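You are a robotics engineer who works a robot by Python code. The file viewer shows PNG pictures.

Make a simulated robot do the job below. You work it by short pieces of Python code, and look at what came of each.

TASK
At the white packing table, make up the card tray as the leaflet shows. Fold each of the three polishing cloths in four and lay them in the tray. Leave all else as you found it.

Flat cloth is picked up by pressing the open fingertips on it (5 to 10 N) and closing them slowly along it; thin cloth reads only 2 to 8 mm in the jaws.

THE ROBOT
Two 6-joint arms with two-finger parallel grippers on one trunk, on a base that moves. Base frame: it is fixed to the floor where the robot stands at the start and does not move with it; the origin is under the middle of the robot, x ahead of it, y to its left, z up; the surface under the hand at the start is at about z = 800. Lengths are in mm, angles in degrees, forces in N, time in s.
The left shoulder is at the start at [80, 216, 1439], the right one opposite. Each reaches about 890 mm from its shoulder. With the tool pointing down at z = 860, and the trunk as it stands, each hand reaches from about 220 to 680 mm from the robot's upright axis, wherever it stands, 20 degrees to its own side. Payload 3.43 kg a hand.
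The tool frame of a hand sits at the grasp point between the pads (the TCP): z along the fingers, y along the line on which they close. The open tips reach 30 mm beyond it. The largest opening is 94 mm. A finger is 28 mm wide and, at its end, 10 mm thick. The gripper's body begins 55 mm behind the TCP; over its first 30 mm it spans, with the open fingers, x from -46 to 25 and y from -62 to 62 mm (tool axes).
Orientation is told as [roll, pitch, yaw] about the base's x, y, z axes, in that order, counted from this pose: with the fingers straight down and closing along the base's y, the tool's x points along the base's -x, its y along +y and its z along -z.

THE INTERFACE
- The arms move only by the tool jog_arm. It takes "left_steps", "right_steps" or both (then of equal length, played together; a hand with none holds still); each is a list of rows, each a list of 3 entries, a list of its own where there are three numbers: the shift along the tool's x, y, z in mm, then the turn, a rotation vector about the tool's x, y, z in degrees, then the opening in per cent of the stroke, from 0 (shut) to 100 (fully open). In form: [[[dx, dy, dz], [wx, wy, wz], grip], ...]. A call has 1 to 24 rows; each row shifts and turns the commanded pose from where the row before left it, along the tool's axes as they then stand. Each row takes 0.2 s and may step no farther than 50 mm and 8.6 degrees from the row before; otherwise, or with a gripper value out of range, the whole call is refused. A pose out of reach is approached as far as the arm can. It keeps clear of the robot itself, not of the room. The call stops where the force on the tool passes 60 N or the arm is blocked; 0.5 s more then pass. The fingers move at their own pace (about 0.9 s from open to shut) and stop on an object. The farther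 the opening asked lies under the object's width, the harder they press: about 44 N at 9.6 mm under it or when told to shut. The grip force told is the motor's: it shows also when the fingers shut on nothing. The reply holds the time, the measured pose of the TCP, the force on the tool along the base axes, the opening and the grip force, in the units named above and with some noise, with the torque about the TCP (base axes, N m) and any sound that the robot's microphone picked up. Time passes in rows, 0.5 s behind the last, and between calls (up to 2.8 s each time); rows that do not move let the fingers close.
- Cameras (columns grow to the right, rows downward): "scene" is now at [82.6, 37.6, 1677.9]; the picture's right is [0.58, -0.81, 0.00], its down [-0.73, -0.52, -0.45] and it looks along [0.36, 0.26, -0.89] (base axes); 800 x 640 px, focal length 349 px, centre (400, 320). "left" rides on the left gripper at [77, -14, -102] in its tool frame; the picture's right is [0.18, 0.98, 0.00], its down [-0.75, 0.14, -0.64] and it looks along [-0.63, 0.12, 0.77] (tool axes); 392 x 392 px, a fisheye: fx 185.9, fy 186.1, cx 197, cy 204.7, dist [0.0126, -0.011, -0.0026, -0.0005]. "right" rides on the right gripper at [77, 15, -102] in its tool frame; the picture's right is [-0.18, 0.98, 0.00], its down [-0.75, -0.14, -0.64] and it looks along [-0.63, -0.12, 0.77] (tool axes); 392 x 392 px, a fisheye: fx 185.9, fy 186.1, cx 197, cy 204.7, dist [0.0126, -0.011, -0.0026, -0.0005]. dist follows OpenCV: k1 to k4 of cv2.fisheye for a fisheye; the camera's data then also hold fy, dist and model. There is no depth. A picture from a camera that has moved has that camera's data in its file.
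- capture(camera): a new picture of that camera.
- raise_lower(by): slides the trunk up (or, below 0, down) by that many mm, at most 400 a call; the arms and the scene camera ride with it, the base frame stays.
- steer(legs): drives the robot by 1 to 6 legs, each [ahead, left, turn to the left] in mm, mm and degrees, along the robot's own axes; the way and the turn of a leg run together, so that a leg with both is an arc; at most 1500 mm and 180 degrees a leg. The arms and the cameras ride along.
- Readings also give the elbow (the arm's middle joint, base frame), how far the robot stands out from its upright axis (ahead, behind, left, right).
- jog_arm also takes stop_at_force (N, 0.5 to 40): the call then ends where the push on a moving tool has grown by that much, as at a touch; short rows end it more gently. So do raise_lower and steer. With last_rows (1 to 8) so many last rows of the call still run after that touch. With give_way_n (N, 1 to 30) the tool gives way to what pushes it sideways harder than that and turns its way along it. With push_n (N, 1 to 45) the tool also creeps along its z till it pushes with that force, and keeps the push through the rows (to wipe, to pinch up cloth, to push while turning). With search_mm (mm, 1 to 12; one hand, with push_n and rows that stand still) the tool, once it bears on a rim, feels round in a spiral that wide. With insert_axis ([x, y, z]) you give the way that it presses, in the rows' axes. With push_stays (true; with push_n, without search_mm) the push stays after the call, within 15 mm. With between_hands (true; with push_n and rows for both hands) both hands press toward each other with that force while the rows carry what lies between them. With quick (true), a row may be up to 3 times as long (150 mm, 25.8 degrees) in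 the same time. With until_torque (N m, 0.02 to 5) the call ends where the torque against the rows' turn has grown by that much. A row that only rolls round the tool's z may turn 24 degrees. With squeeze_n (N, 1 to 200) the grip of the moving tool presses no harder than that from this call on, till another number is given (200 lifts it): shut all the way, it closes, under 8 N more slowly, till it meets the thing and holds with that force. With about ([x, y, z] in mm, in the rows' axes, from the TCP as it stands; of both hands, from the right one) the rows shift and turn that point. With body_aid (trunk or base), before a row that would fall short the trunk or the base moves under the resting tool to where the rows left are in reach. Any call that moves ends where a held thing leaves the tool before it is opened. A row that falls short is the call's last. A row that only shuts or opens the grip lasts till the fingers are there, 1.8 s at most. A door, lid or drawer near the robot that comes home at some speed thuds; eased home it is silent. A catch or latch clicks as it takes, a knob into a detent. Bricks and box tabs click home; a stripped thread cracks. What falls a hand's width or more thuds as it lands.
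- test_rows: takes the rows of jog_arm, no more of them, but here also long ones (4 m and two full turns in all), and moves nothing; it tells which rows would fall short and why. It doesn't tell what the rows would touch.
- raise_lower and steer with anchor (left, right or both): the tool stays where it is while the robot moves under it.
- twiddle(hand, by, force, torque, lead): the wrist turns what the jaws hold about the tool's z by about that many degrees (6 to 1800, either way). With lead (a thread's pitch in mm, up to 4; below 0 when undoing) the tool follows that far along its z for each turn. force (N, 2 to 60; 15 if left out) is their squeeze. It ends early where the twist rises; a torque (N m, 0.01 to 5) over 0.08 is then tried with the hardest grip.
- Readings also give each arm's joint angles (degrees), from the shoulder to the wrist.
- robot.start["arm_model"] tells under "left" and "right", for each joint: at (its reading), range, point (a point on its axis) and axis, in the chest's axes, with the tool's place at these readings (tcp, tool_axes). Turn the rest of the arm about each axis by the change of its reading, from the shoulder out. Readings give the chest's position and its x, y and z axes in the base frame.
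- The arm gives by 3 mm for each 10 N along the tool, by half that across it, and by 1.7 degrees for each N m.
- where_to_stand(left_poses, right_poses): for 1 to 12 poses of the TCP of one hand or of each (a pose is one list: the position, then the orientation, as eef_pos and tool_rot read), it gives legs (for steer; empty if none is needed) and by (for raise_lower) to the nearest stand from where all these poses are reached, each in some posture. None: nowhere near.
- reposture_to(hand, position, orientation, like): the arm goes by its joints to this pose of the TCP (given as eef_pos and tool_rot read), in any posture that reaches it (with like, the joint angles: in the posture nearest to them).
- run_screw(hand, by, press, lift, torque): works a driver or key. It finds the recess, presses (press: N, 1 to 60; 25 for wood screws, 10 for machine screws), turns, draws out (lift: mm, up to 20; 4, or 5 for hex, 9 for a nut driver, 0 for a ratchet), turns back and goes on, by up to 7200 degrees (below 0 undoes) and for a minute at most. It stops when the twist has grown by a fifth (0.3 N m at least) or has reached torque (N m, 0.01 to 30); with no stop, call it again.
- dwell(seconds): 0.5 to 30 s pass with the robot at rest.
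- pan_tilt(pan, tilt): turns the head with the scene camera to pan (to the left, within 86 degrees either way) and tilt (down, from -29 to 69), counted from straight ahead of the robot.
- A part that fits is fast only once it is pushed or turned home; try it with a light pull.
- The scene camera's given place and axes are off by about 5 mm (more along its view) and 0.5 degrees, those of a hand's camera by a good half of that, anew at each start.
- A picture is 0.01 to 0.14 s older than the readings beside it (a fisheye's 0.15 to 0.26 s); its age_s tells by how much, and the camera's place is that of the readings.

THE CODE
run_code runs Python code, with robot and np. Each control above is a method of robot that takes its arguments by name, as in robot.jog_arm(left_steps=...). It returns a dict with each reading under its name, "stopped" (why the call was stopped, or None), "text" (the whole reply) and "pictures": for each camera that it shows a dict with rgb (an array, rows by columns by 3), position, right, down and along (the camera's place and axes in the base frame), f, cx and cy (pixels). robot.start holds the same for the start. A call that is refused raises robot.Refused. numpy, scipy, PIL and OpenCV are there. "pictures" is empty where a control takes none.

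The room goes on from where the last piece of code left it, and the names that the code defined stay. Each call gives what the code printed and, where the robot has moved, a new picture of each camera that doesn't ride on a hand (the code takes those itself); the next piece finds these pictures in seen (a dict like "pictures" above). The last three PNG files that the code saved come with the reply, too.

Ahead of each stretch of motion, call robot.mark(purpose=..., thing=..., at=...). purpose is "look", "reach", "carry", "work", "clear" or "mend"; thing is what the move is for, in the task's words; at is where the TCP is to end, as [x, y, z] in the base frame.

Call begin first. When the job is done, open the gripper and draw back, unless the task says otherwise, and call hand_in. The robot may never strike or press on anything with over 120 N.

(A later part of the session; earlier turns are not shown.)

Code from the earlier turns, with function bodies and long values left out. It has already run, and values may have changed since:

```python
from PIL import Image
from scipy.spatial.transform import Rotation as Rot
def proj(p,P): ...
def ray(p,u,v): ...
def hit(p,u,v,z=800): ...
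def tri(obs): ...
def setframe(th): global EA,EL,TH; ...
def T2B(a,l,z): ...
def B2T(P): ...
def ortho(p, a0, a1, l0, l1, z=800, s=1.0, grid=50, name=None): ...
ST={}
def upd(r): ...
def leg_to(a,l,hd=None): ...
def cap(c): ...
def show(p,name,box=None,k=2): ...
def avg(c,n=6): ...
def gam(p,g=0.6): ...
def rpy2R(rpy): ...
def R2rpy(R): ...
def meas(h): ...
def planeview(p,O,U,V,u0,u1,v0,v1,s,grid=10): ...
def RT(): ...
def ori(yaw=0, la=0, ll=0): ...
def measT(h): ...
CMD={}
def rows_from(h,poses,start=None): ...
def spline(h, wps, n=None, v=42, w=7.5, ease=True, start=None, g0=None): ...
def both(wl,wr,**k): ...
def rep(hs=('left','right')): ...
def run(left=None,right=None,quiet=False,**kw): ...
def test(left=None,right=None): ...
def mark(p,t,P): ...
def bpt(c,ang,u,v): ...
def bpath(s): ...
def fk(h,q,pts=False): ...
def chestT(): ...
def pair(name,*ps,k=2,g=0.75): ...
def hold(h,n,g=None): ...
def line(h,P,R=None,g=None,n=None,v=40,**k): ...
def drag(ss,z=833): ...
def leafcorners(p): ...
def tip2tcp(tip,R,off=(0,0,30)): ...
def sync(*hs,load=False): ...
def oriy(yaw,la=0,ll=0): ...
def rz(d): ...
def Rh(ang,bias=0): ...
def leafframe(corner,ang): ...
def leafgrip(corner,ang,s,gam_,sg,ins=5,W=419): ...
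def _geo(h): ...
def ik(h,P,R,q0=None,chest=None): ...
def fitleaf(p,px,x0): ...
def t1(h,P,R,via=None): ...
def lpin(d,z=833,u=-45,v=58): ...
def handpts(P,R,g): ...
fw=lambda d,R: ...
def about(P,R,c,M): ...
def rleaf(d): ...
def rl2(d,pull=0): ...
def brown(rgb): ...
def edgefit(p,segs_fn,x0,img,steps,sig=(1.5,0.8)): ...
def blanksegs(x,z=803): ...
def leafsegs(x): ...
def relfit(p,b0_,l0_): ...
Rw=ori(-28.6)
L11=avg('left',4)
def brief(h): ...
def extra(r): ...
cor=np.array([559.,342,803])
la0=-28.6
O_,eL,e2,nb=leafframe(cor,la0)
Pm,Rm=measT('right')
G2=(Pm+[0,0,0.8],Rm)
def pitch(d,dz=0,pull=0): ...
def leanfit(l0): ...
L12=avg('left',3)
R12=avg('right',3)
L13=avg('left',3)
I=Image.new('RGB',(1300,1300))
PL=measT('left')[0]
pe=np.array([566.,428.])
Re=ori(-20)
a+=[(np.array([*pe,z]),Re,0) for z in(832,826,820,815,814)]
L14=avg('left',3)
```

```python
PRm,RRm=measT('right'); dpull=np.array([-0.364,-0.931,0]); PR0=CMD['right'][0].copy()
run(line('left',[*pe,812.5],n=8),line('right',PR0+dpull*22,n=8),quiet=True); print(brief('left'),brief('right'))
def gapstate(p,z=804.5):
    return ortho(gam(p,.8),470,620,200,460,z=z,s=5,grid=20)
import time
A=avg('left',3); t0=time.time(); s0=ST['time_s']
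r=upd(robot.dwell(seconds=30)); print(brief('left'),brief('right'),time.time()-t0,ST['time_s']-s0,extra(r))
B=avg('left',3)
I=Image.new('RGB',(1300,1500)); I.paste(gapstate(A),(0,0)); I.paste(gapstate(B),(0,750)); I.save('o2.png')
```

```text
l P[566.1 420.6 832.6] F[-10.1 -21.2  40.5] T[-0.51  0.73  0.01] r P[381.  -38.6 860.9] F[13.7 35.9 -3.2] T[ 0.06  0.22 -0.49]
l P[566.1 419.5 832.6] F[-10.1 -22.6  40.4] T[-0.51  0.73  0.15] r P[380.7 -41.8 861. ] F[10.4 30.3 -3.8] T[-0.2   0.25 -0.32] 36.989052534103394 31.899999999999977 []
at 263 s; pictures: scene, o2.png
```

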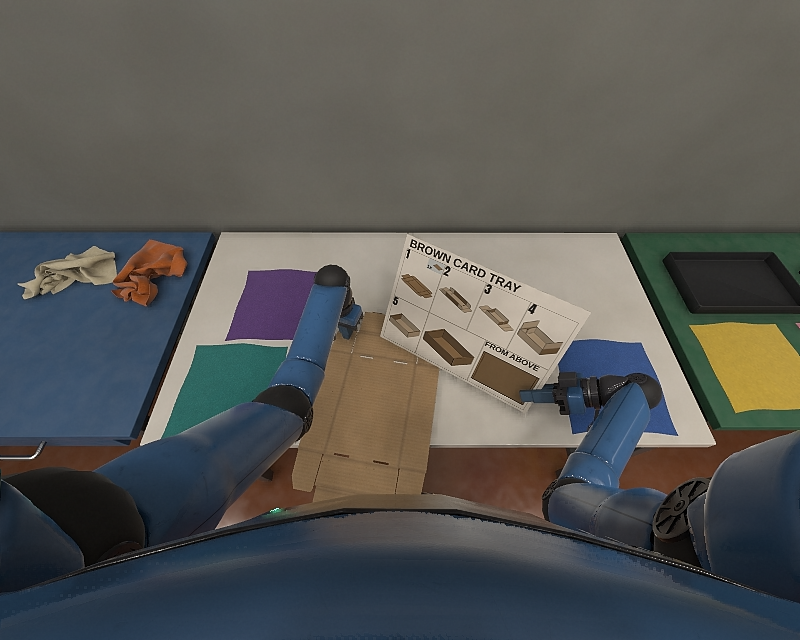

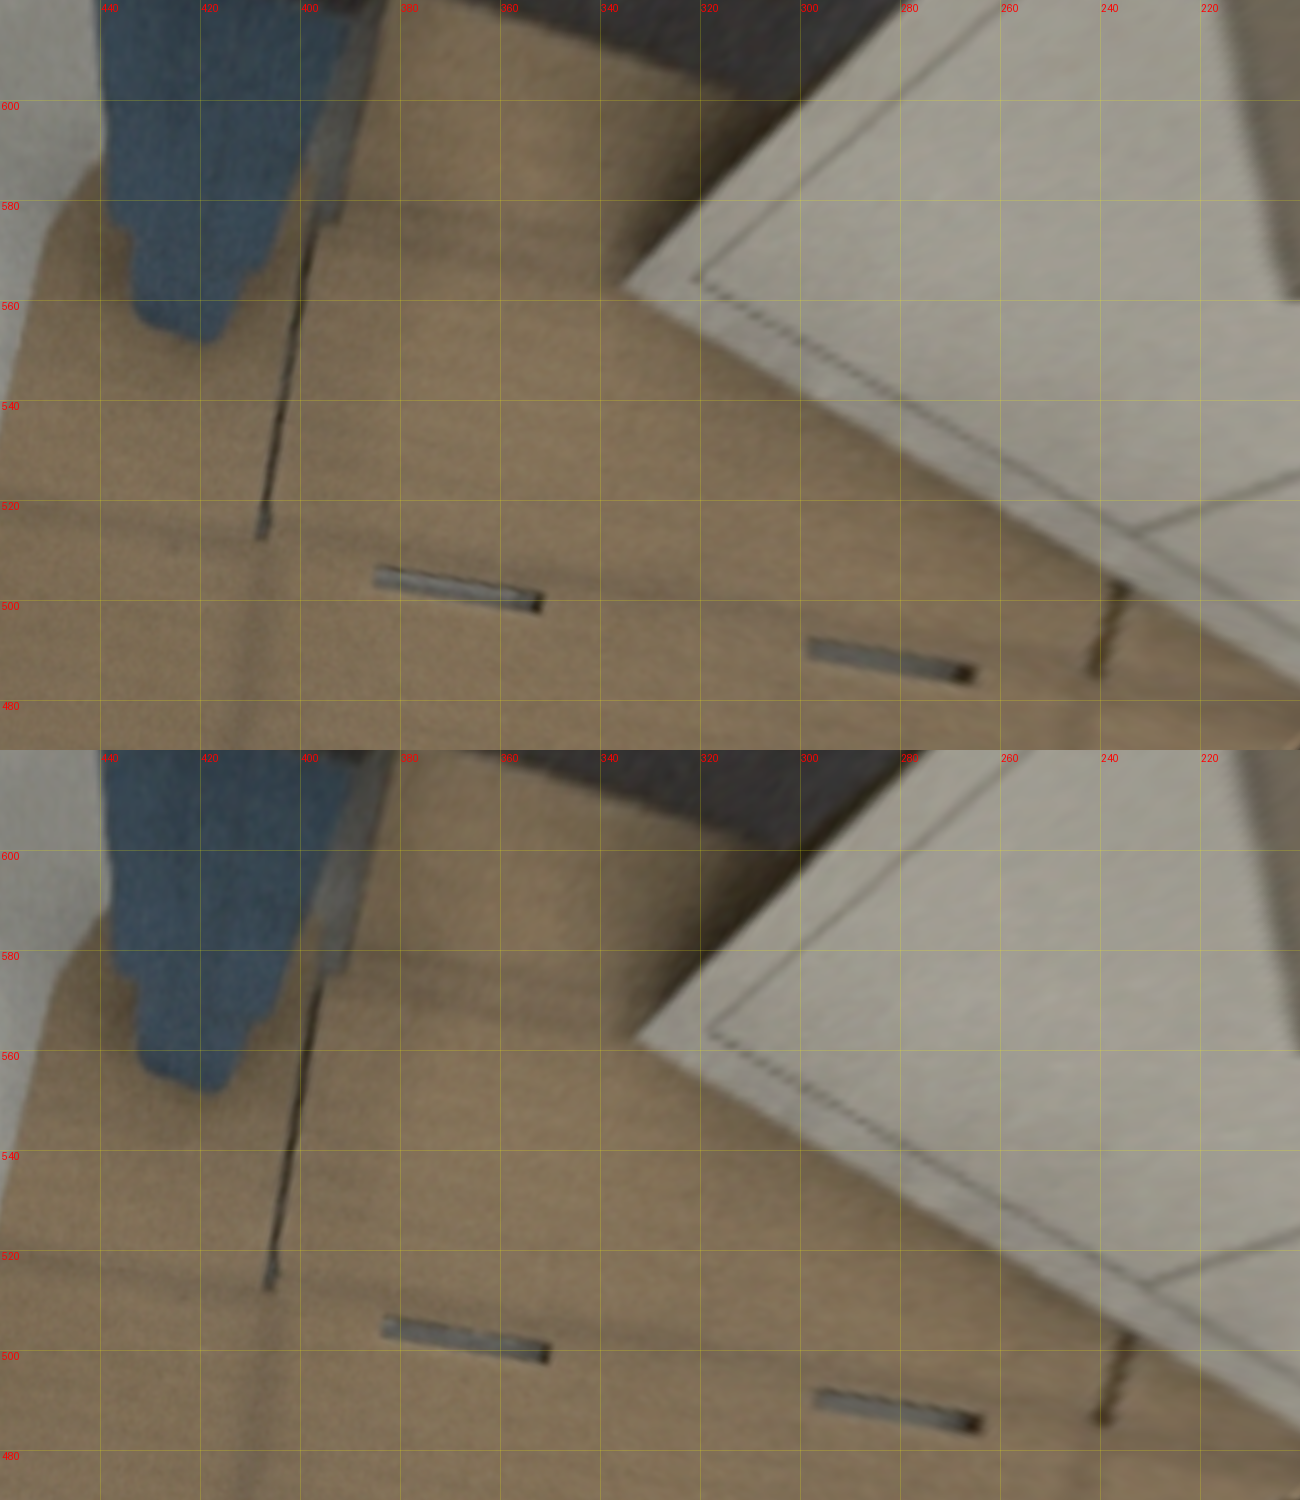

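```python
Pc,Rc=CMD['right']; C=chestT()[0]
for dy,dzz in((0,0),(-100,0),(0,45),(-100,45)):
  for s in(0,60,120,180):
    for rot in(0,8):
        q,e=ik('right',Pc+dpull*s+[0,0,10],rz(rot)@Rc,chest=C+[0,dy,dzz]); print(dy,dzz,s,rot,q.round(),round(e,1),end=' | ')
    print()
  print('left',ik('left',*CMD['left'],chest=C+[0,dy,dzz]))
```

```text
0 0 0 0 [  45.    8.    0.   78.   52. -116.  -81.] 1.1 | 0 0 0 8 [  43.   11.    0.   73.   49. -120.  -86.] 4.9 | 
0 0 60 0 [  53.   12.    0.   71.   48. -121.  -88.] 5.7 | 0 0 60 8 [  50.   16.    0.   67.   44. -124.  -94.] 8.9 | 
0 0 120 0 [  59.   19.    0.   62.   43. -123.  -95.] 8.3 | 0 0 120 8 [  57.   22.    0.   57.   38. -126. -102.] 10.7 | 
0 0 180 0 [  65.   27.    0.   49.   37. -123. -104.] 7.9 | 0 0 180 8 [  62.   31.    0.   43.   31. -124. -111.] 8.9 | 
left (array([-7.02790385e+00,  2.59965100e+01,  0.00000000e+00,  5.78768922e+01,
        3.28386619e-02, -8.40870828e+01, -1.32341250e+01]), np.float64(0.0))
-100 0 0 0 [  33.   -3.    0.   90.   56. -107.  -72.] 0.0 | -100 0 0 8 [  31.    1.    0.   86.   54. -112.  -76.] 0.0 | 
-100 0 60 0 [  43.   -0.    0.   87.   53. -115.  -78.] 0.0 | -100 0 60 8 [  41.    3.    0.   83.   51. -119.  -82.] 4.2 | 
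-100 0 120 0 [  51.    4.    0.   82.   49. -121.  -85.] 6.2 | -100 0 120 8 [  49.    7.    0.   78.   46. -125.  -90.] 9.8 | 
-100 0 180 0 [  59.   10.    0.   75.   45. -126.  -92.] 10.5 | -100 0 180 8 [  56.   12.    0.   71.   41. -129.  -98.] 13.5 | 
left (array([ 4.37796206e+00,  2.55944857e+01,  0.00000000e+00,  5.85244068e+01,
       -9.49256355e-03, -8.43347716e+01, -2.46355909e+01]), np.float64(0.0))
0 45 0 0 [  45.   10.    0.   66.   49. -110.  -89.] 0.0 | 0 45 0 8 [  43.   14.    0.   61.   45. -113.  -94.] 0.0 | 
0 45 60 0 [  53.   15.    0.   59.   44. -114.  -96.] 0.0 | 0 45 60 8 [  50.   19.    0.   54.   40. -116. -101.] 1.4 | 
0 45 120 0 [  59.   23.    0.   48.   39. -115. -103.] 0.2 | 0 45 120 8 [  57.   27.    0.   41.   34. -116. -110.] 1.2 | 
0 45 180 0 [  65.   36.    0.   25.   32. -110. -114.] 2.1 | 0 45 180 8 [  62.   42.    0.   12.   27. -107. -121.] 12.1 | 
left (array([-7.03009514e+00,  2.95264372e+01,  0.00000000e+00,  4.35032159e+01,
        3.42834469e-02, -7.32433578e+01, -1.32384536e+01]), np.float64(0.0))
-100 45 0 0 [  33.   -1.    0.   79.   54. -102.  -79.] 0.0 | -100 45 0 8 [  31.    3.    0.   75.   52. -107.  -83.] 0.0 | 
-100 45 60 0 [  43.    2.    0.   76.   50. -110.  -85.] 0.0 | -100 45 60 8 [  41.    5.    0.   72.   47. -113.  -90.] 0.0 | 
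-100 45 120 0 [  51.    6.    0.   71.   46. -115.  -92.] 0.2 | -100 45 120 8 [  49.    9.    0.   67.   42. -118.  -97.] 3.3 | 
-100 45 180 0 [  59.   12.    0.   63.   41. -119.  -99.] 3.7 | -100 45 180 8 [  56.   15.    0.   59.   37. -121. -105.] 6.1 | 
left (array([ 4.37933431e+00,  2.90080342e+01,  0.00000000e+00,  4.43909899e+01,
       -9.69713326e-03, -7.36149030e+01, -2.46351843e+01]), np.float64(0.0))
at 263 s; pictures: none, as the robot has not moved
```

```python
mark('mend','leaflet',PR0+dpull*150+[0,0,9])
run(line('left',[*pe,822],n=4),line('right',PR0+dpull*8,n=4),quiet=True)
r=upd(robot.raise_lower(by=65,anchor='both')); print(extra(r),r['stopped']); print(brief('left'),brief('right'))
sync(load=True)
PLm=measT('left')[0]; Pm,Rm=measT('right'); print(CMD['left'][0],CMD['right'][0])
nh=np.array([np.cos(np.radians(la0)),np.sin(np.radians(la0)),0])
Rr=Rot.from_rotvec(-1.1*nh,degrees=True).as_matrix()@Rm
a=line('left',CMD['left'][0]+[0,3,-11],n=7); b=line('right',CMD['right'][0]+[0,0,10]+dpull*14,Rr,n=7)
run(a,b); print(brief('left'),brief('right'))
A=avg('left',2); R=cap('right'); pair('h.png',A,R)
```

```text
[] None
l P[567.3 422.6 832.8] F[ -2.7 -11.8  22.8] T[-0.16  0.36  0.02] r P[384.  -39.2 861.9] F[ 1.1  5.2 -2.8] T[-0.07  0.2  -0.28]
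[567.68042639 424.30971582 825.98095289] [383.74423922 -40.68824778 862.78543288]
left P [567.3 422.8 832.5] cmd-meas [  0.4   4.5 -17.5] z [-0.   -0.03 -1.  ] F [-13.3 -23.7  50.6] w 0.0 gf 33.5 J [-7.1, 30.6, 0.0, 41.4, 1.7, -72.3, -14.0]
right P [379.8 -37.  868.5] cmd-meas [ -1.1 -16.7   4.3] z [ 0.16  0.83 -0.53] F [17.2 38.6 -8.5] w 7.0 gf 44.1 J [43.7, 9.3, 0.0, 62.5, 47.8, -105.6, -91.0]
l P[567.3 422.8 832.5] F[-13.3 -23.7  50.6] T[-0.45  0.82 -0.09] r P[379.8 -37.  868.5] F[17.2 38.6 -8.5] T[-0.01  0.13 -0.16]
at 271 s; pictures: scene, h.png
```

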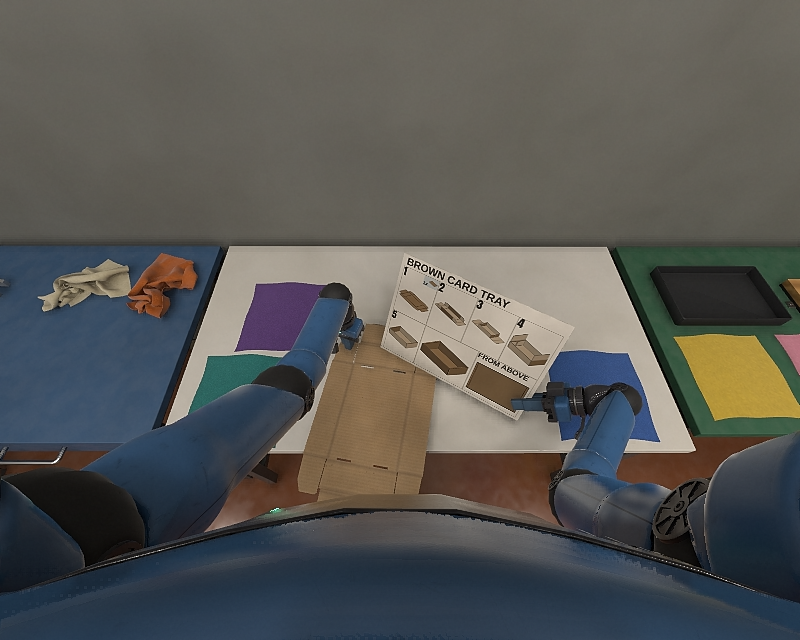

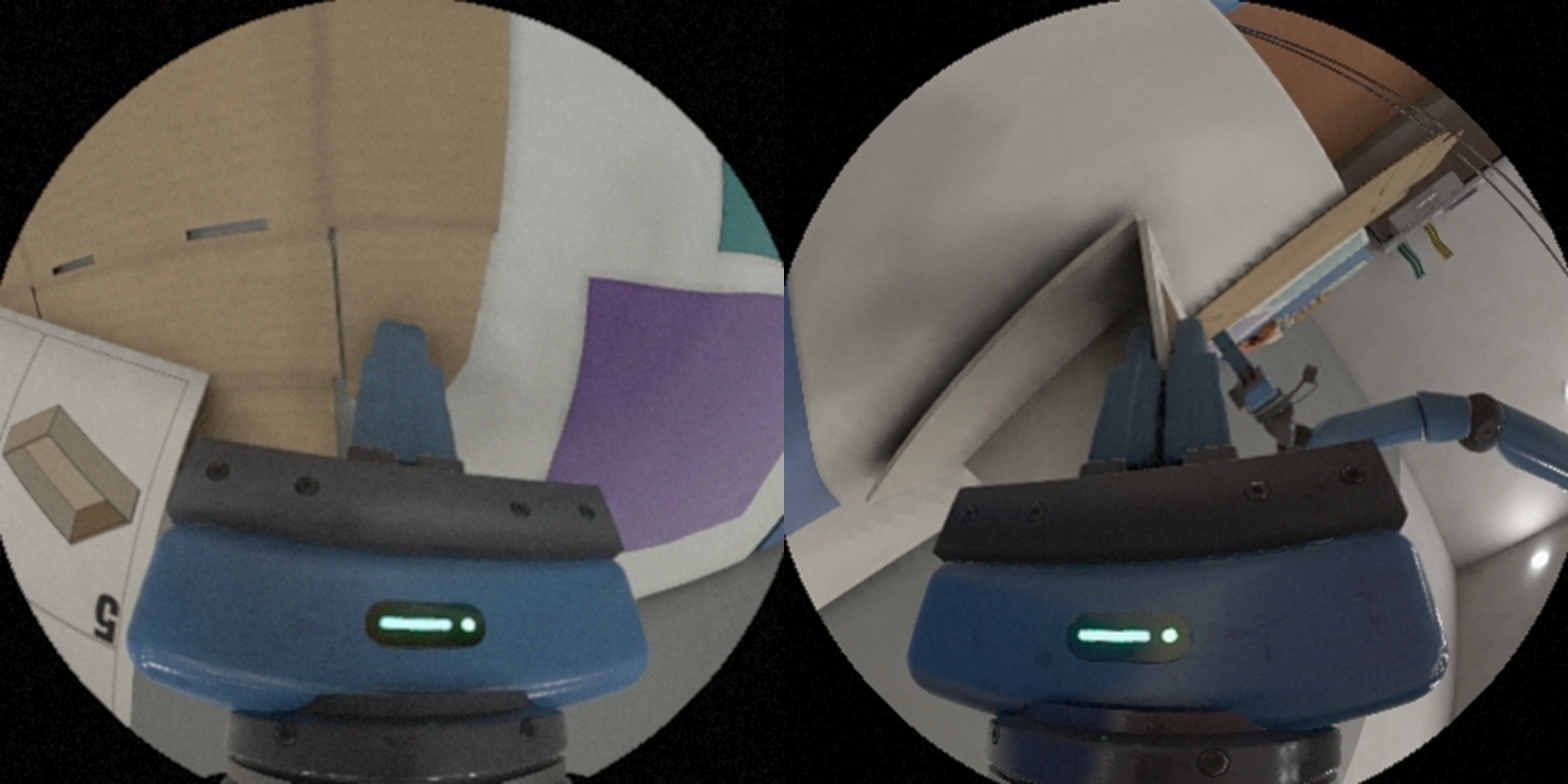

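```python
def FT(h): return RT().T@np.array(ST[h+'_ft_force'])
def keep(Ft=43,Nt=46):
    PLm=measT('left')[0]; PRm=measT('right')[0]; d=PRm-PLm; d[2]=0; d/=np.linalg.norm(d)
    f=-FT('right')@d; s=np.clip((Ft-f)*0.55,-3,6); dz=np.clip((FT('left')[2]-Nt)*0.3,-1.5,2)
    a=line('left',CMD['left'][0]+[0,0,dz],n=2) if abs(dz)>0.6 else None
    b=line('right',CMD['right'][0]+d*s,n=2) if abs(s)>0.7 else None
    if a or b: return run(a,b,quiet=True)
def creep(n,**k):
    for i in range(n):
        r=keep(**k)
        if r and r['stopped']: return False
        r=upd(robot.dwell(seconds=30))
        print(ST['time_s'],brief('left'),brief('right'),ST['right_grip_width'],extra(r))
        if r['stopped'] or np.linalg.norm(FT('right')[:2])<20: print('STOP',r['stopped']); return False
    return True
A=avg('left',2)
creep(4)
B=avg('left',2)
I=Image.new('RGB',(1300,1500)); I.paste(gapstate(A),(0,0)); I.paste(gapstate(B),(0,750)); I.save('o2.png')
pair('h.png',R,cap('right'))
```

```text
304.5 l P[567.4 421.1 832.5] F[-11.4 -23.3  47.2] T[-0.45  0.76  0.04] r P[379.3 -41.4 869.6] F[12.5 30.3 -7.1] T[ 0.02  0.27 -0.16] 7.0 []
335.9 l P[567.4 420.1 832.5] F[-11.8 -26.2  47.4] T[-0.51  0.77  0.09] r P[377.1 -45.  869.4] F[13.4 33.5 -7.5] T[-0.18  0.37 -0.09] 7.0 []
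367.3 l P[568.5 421.6 832.6] F[-10.7 -23.7  48.8] T[-0.47  0.67  0.07] r P[375.5 -49.5 869.4] F[12.2 31.6 -8.4] T[-0.48  0.26  0.08] 6.6 []
398.9 l P[568.8 421.5 832.6] F[ -8.8 -23.7  44.8] T[-0.49  0.66  0.16] r P[374.3 -53.8 869.1] F[12.8 31.6 -7.9] T[-0.42  0.24  0.  ] 6.6 []
at 402 s; pictures: scene, o2.png, h.png
```

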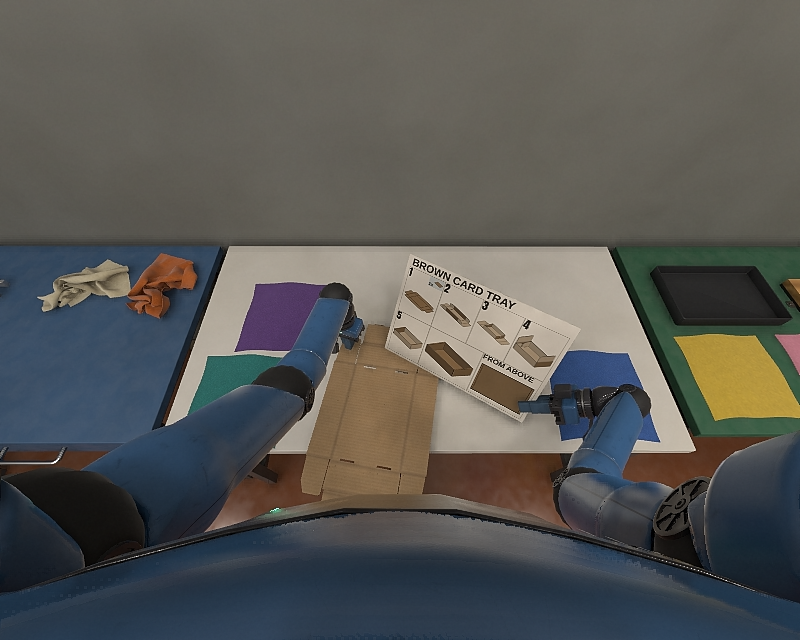

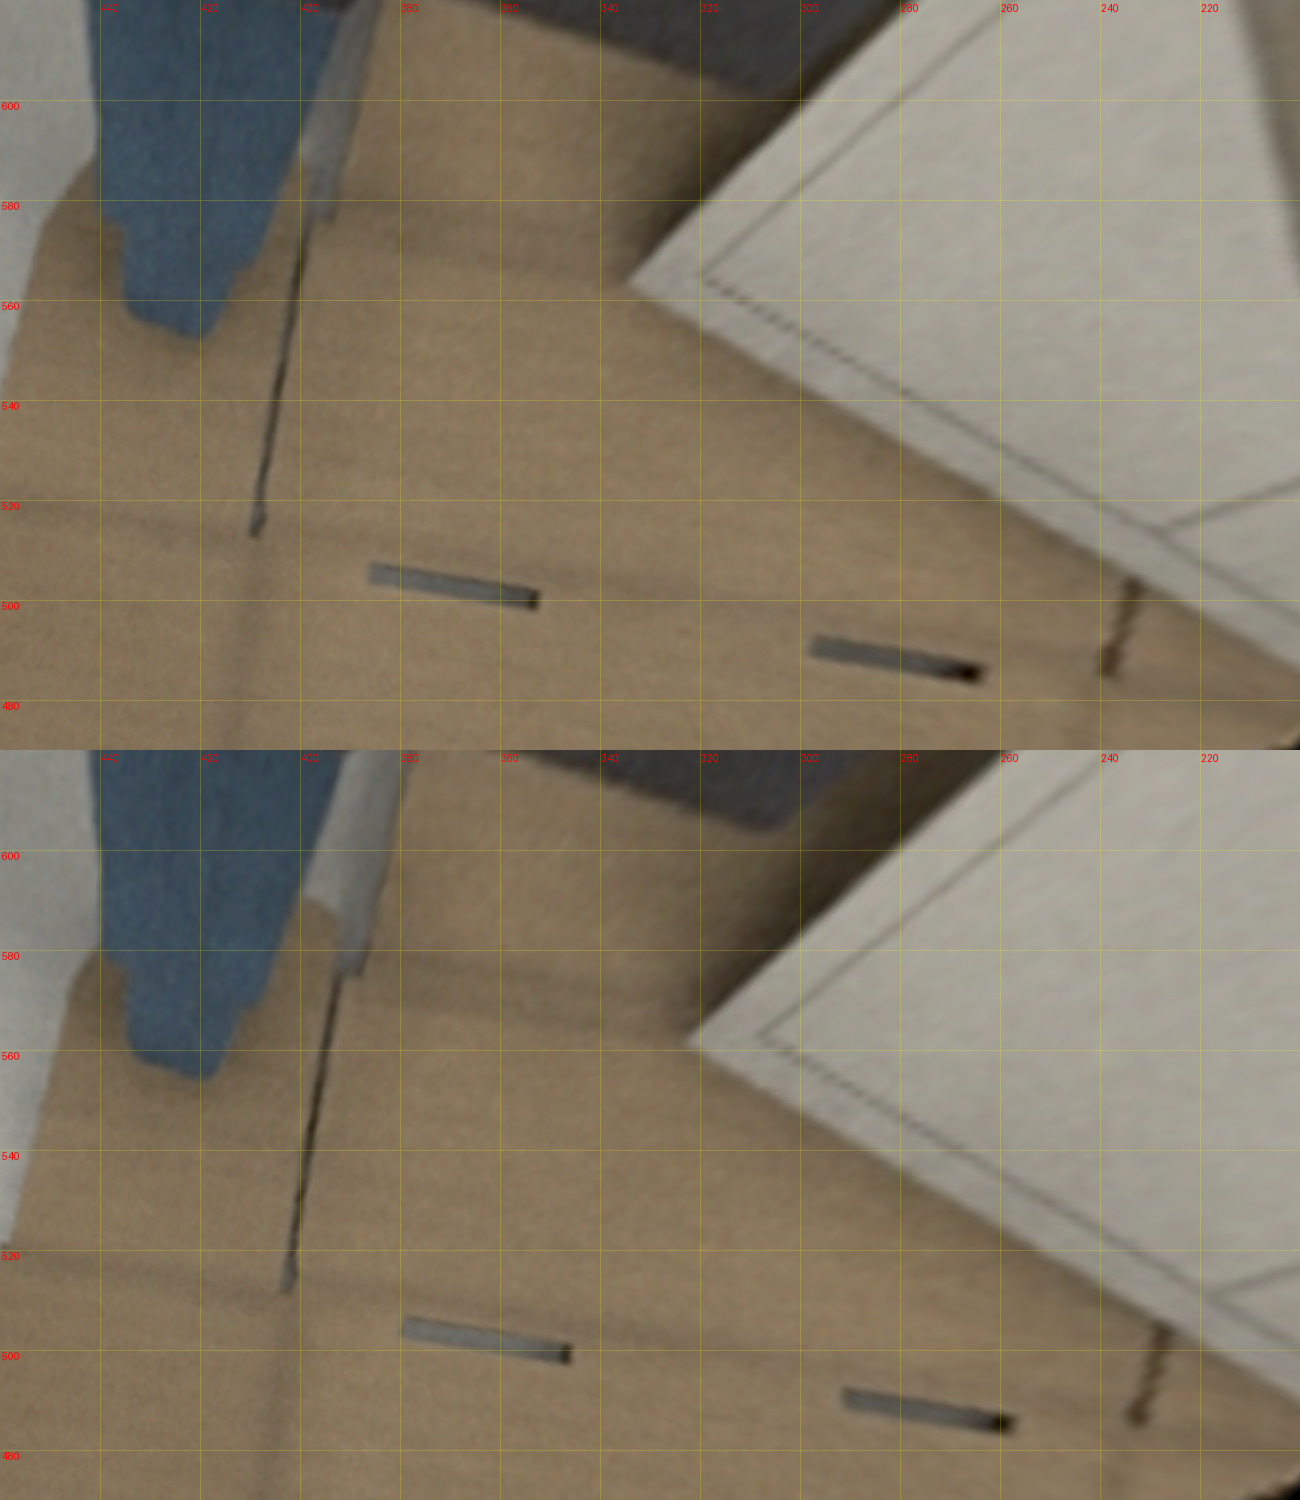

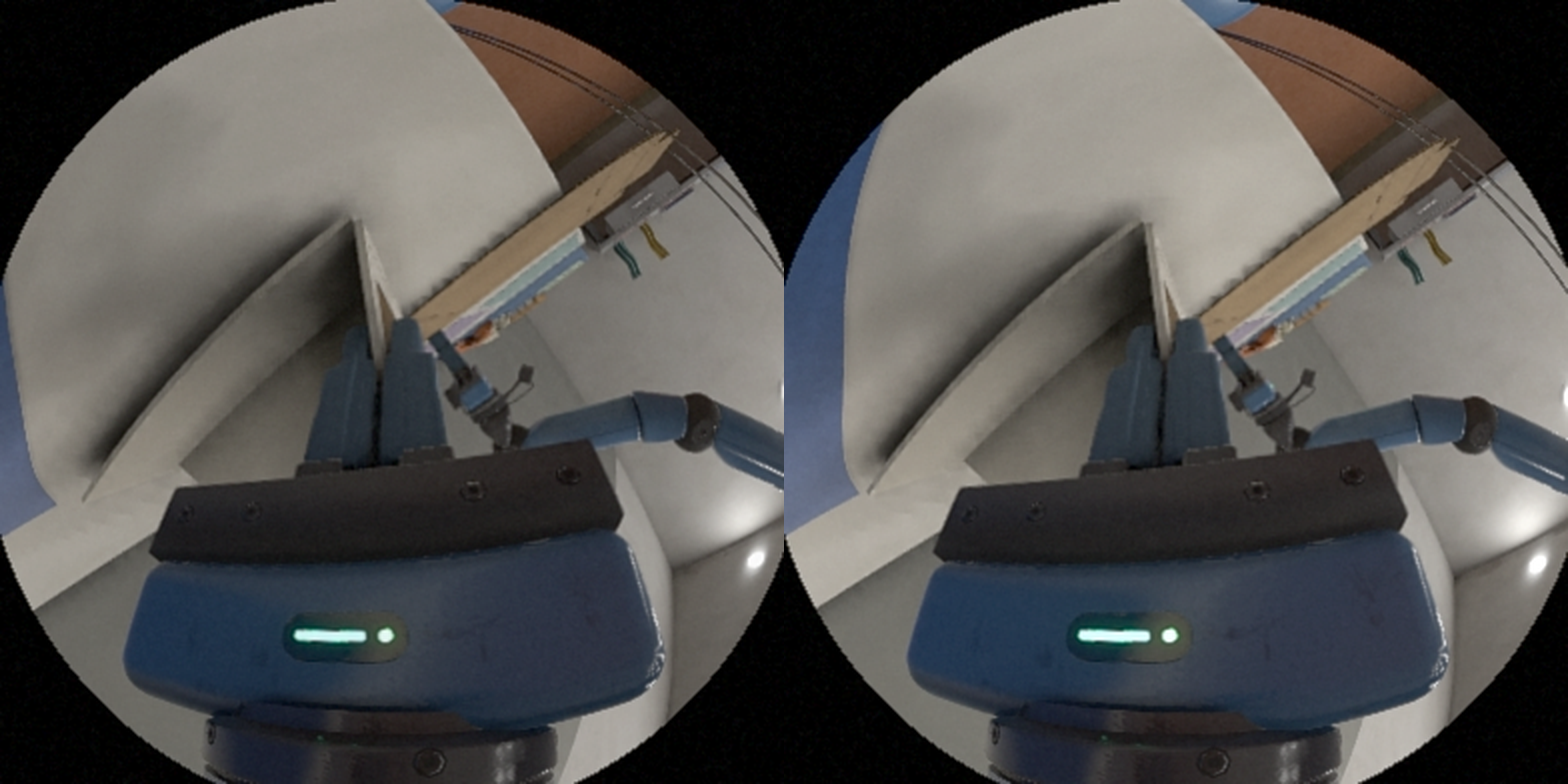

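```python
def creep(n,every=2,**k):
    for i in range(n):
        r=keep(**k)
        if r and r['stopped']: return False
        r=upd(robot.dwell(seconds=30))
        if i%every==every-1 or extra(r): print(ST['time_s'],brief('left'),brief('right'),ST['right_grip_width'],extra(r))
        if r['stopped'] or np.linalg.norm(FT('right')[:2])<15: print('STOP',r['stopped'],brief('left'),brief('right')); return False
    return True
creep(8,Ft=46,Nt=46)
B=avg('left',2)
gapstate(B).save('o2.png')
pair('h.png',B,cap('right')); print(ST['right_joint angles'])
```

```text
466.5 l P[568.2 419.7 832.6] F[ -9.8 -28.3  44.1] T[-0.68  0.68  0.14] r P[369.8 -63.4 868.6] F[14.6 34.1 -8.2] T[-0.31  0.22  0.14] 6.6 []
529.4 l P[569.4 423.6 832.8] F[ -5.8 -15.5  44. ] T[-0.27  0.6   0.32] r P[365.3 -79.6 871.3] F[ 6.8 18.3 -4.8] T[-0.04  0.32  0.21] 6.6 []
STOP None l P[569.7 423.7 832.7] F[ -5.6 -14.7  43.2] T[-0.25  0.58  0.15] r P[362.6 -86.2 871.8] F[ 6.1 13.2 -2.4] T[-0.03  0.32  0.17]
[50.0, 13.5, 0.0, 57.7, 43.9, -109.7, -96.4]
at 563 s; pictures: scene, o2.png, h.png
```

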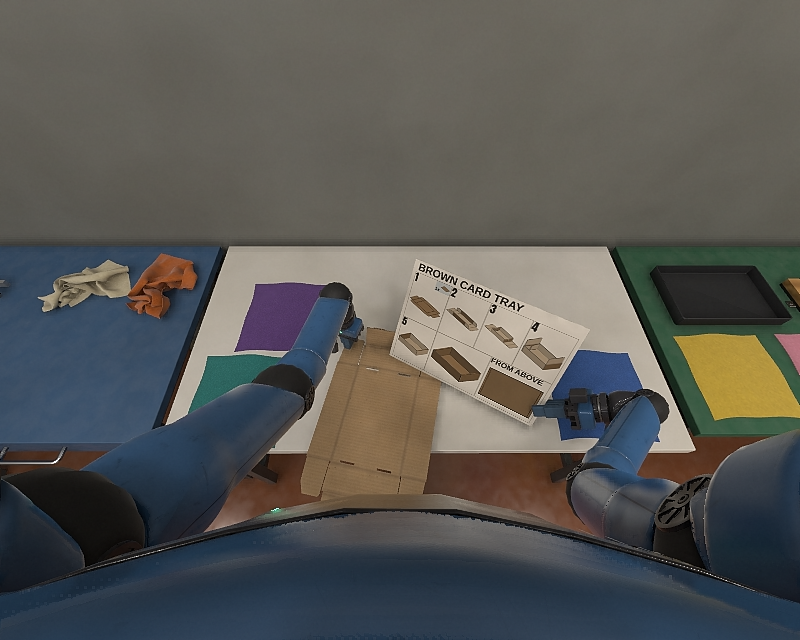

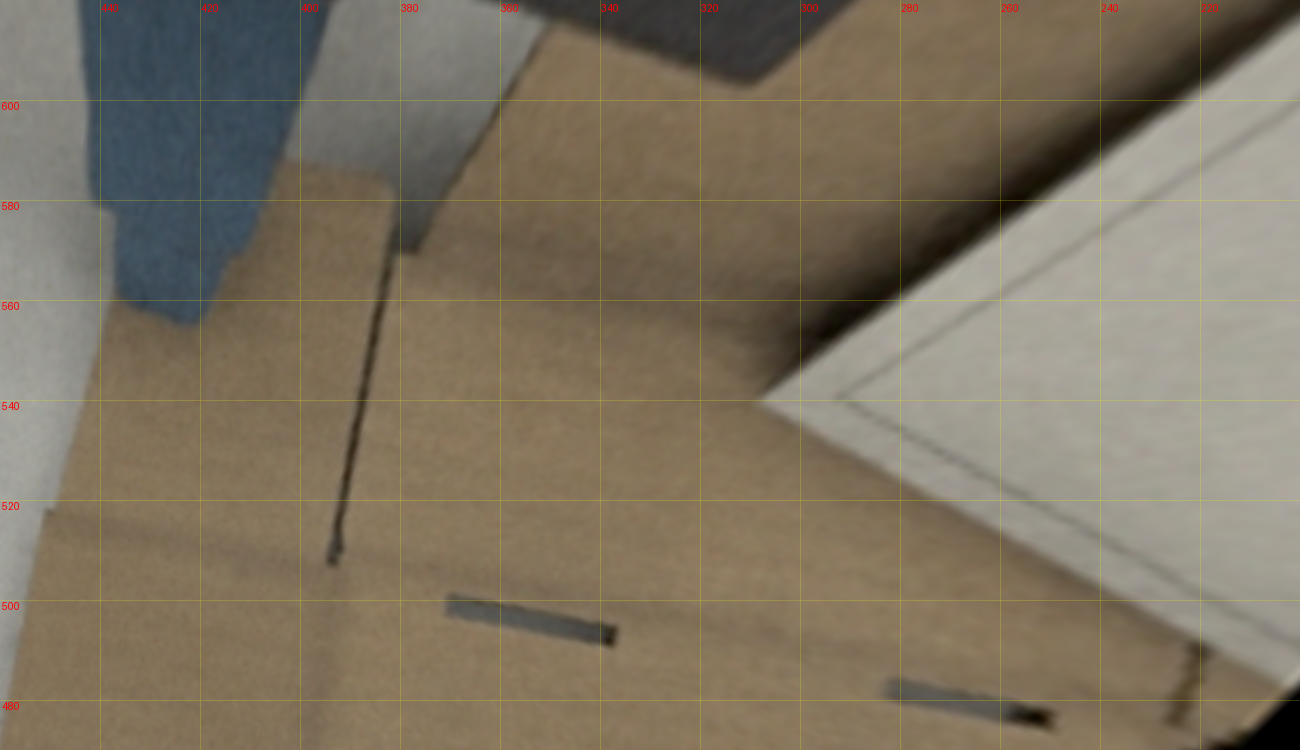

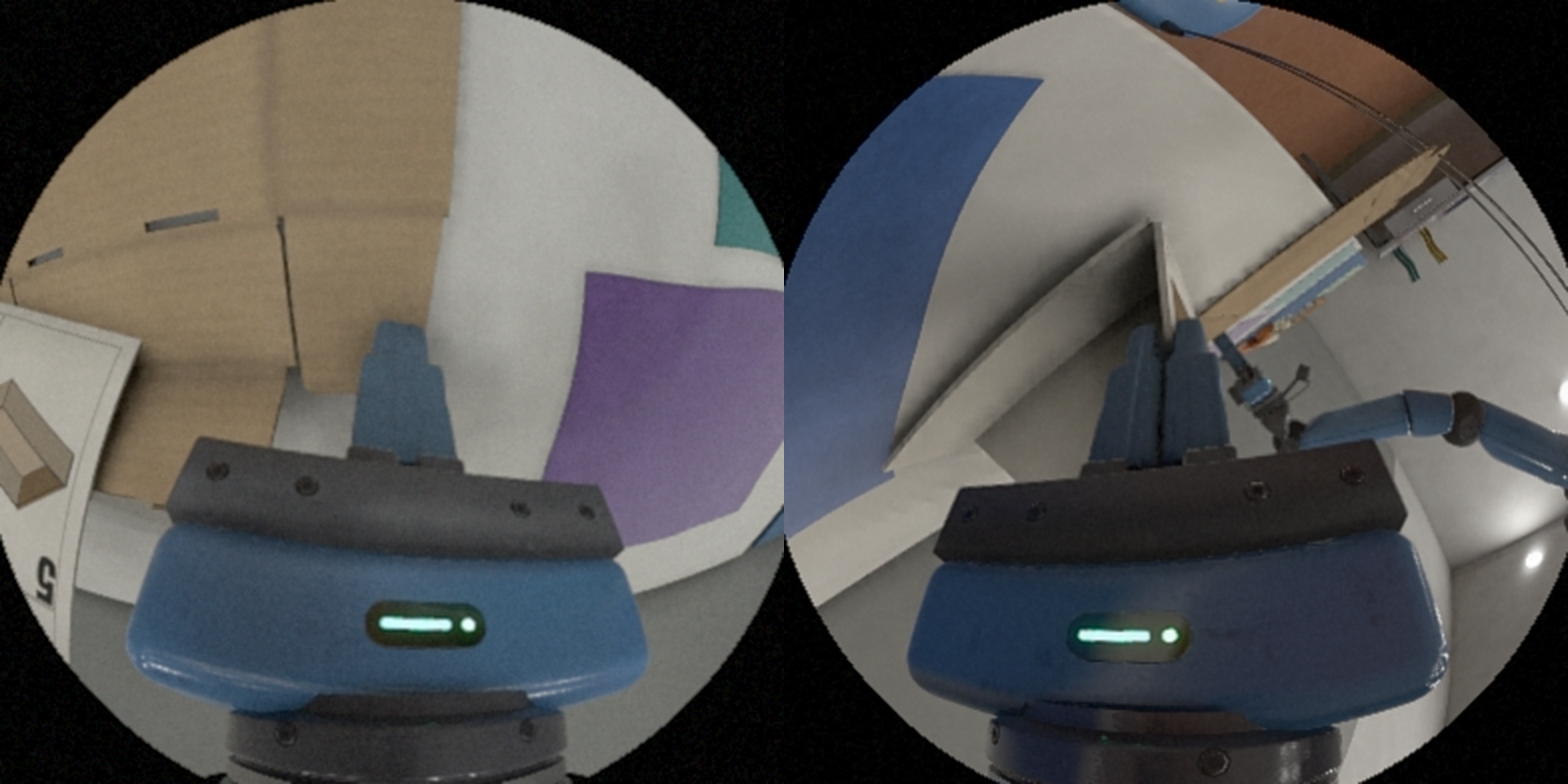

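```python
B=avg('left',4); R=avg('right',3); sc14=cap('scene')
show(gam(B,.8),'left.png',(0,120,200,290),7)
show(gam(R,.8),'right.png',(110,90,290,210),7)
ortho(sc14,300,700,-200,520,s=2,grid=50,name='o1.png')
xb,xl=relfit(sc14,(361,331,-11),(540,309,-28,28))
print(brief('left'),brief('right'))
```

```text
[371.1 331.1 -11.5] [532.9 308.1 -28.2  29.5] rel 16.7 corner u,v 163.2 9.8
l P[569.7 423.7 832.7] F[ -5.6 -14.7  43.2] T[-0.25  0.58  0.15] r P[362.6 -86.2 871.8] F[ 6.1 13.2 -2.4] T[-0.03  0.32  0.17]
at 569 s; pictures: left.png, right.png, o1.png
```

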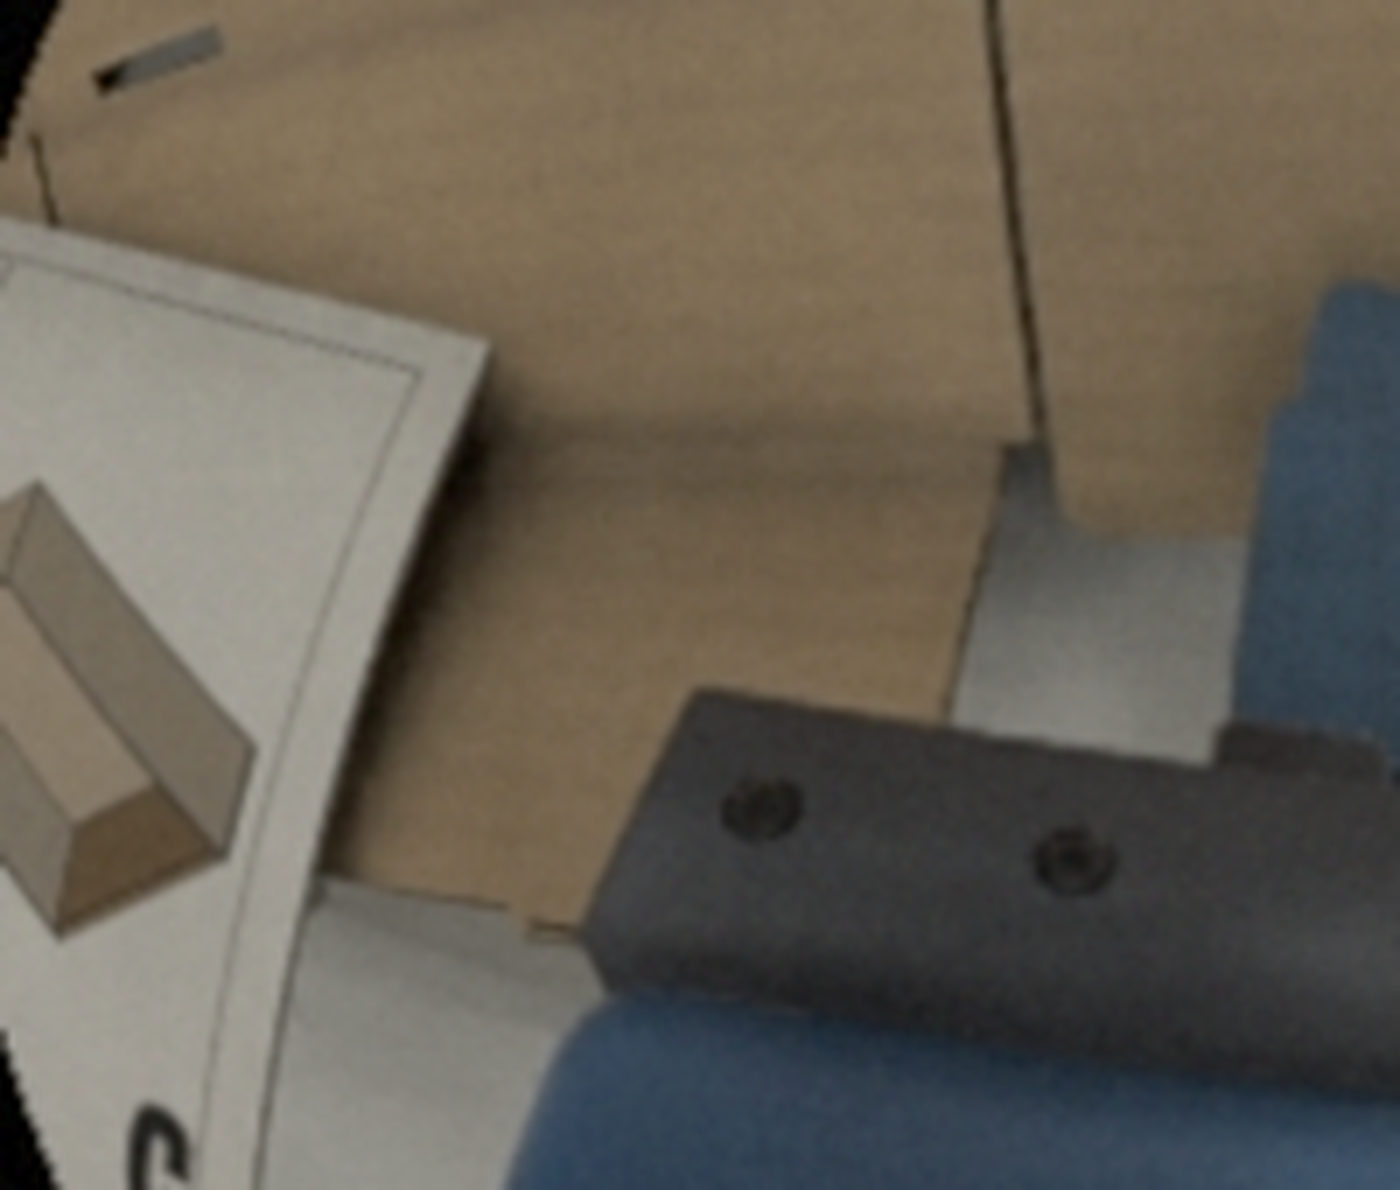

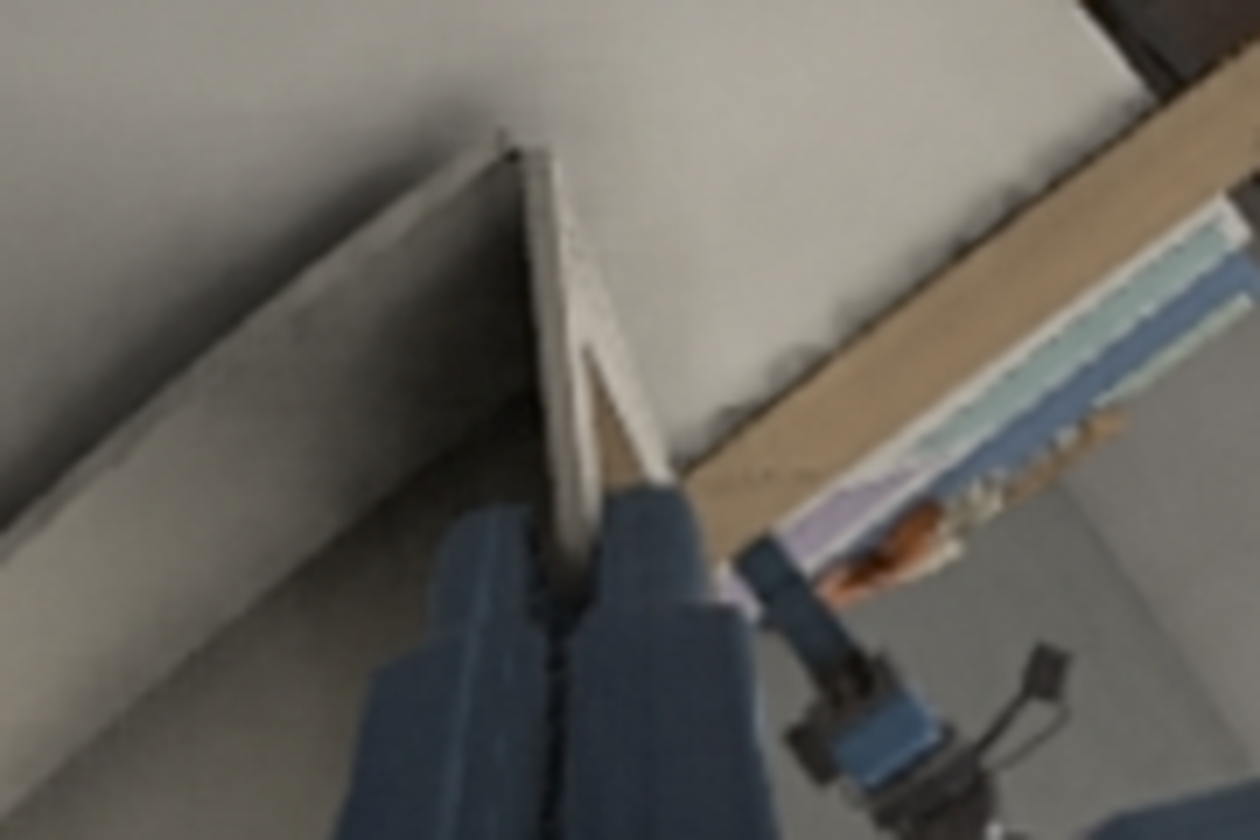

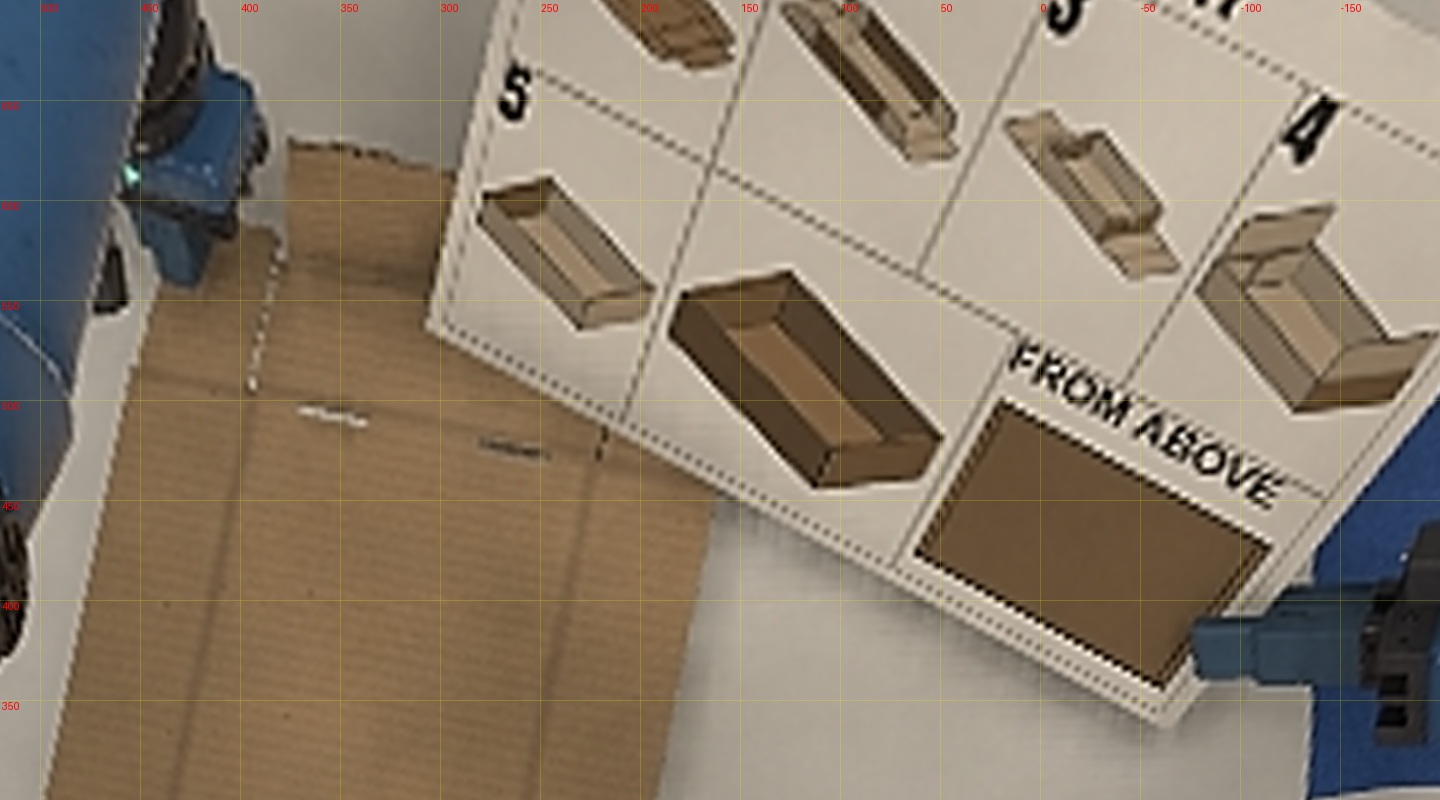

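```python
import time
ps=cap('scene'); pl=cap('left'); pr=cap('right')
from PIL import Image
Image.fromarray(ps['rgb']).save('s.png')
pair('h.png',pl,pr)
rep()
```

```text
left P [569.7 423.7 832.7] cmd-meas [ -2.    3.6 -16.1] z [ 0.   -0.01 -1.  ] F [ -5.6 -14.7  43.2] w 0.0 gf 33.2 J [-7.0, 30.8, 0.0, 41.1, 1.0, -71.9, -13.5]
right P [362.6 -86.2 871.8] cmd-meas [ 0.3 -5.9  1. ] z [ 0.15  0.83 -0.53] F [ 6.1 13.2 -2.4] w 6.6 gf 44.2 J [50.0, 13.5, 0.0, 57.7, 43.9, -109.7, -96.4]
at 572 s; pictures: s.png, h.png
```

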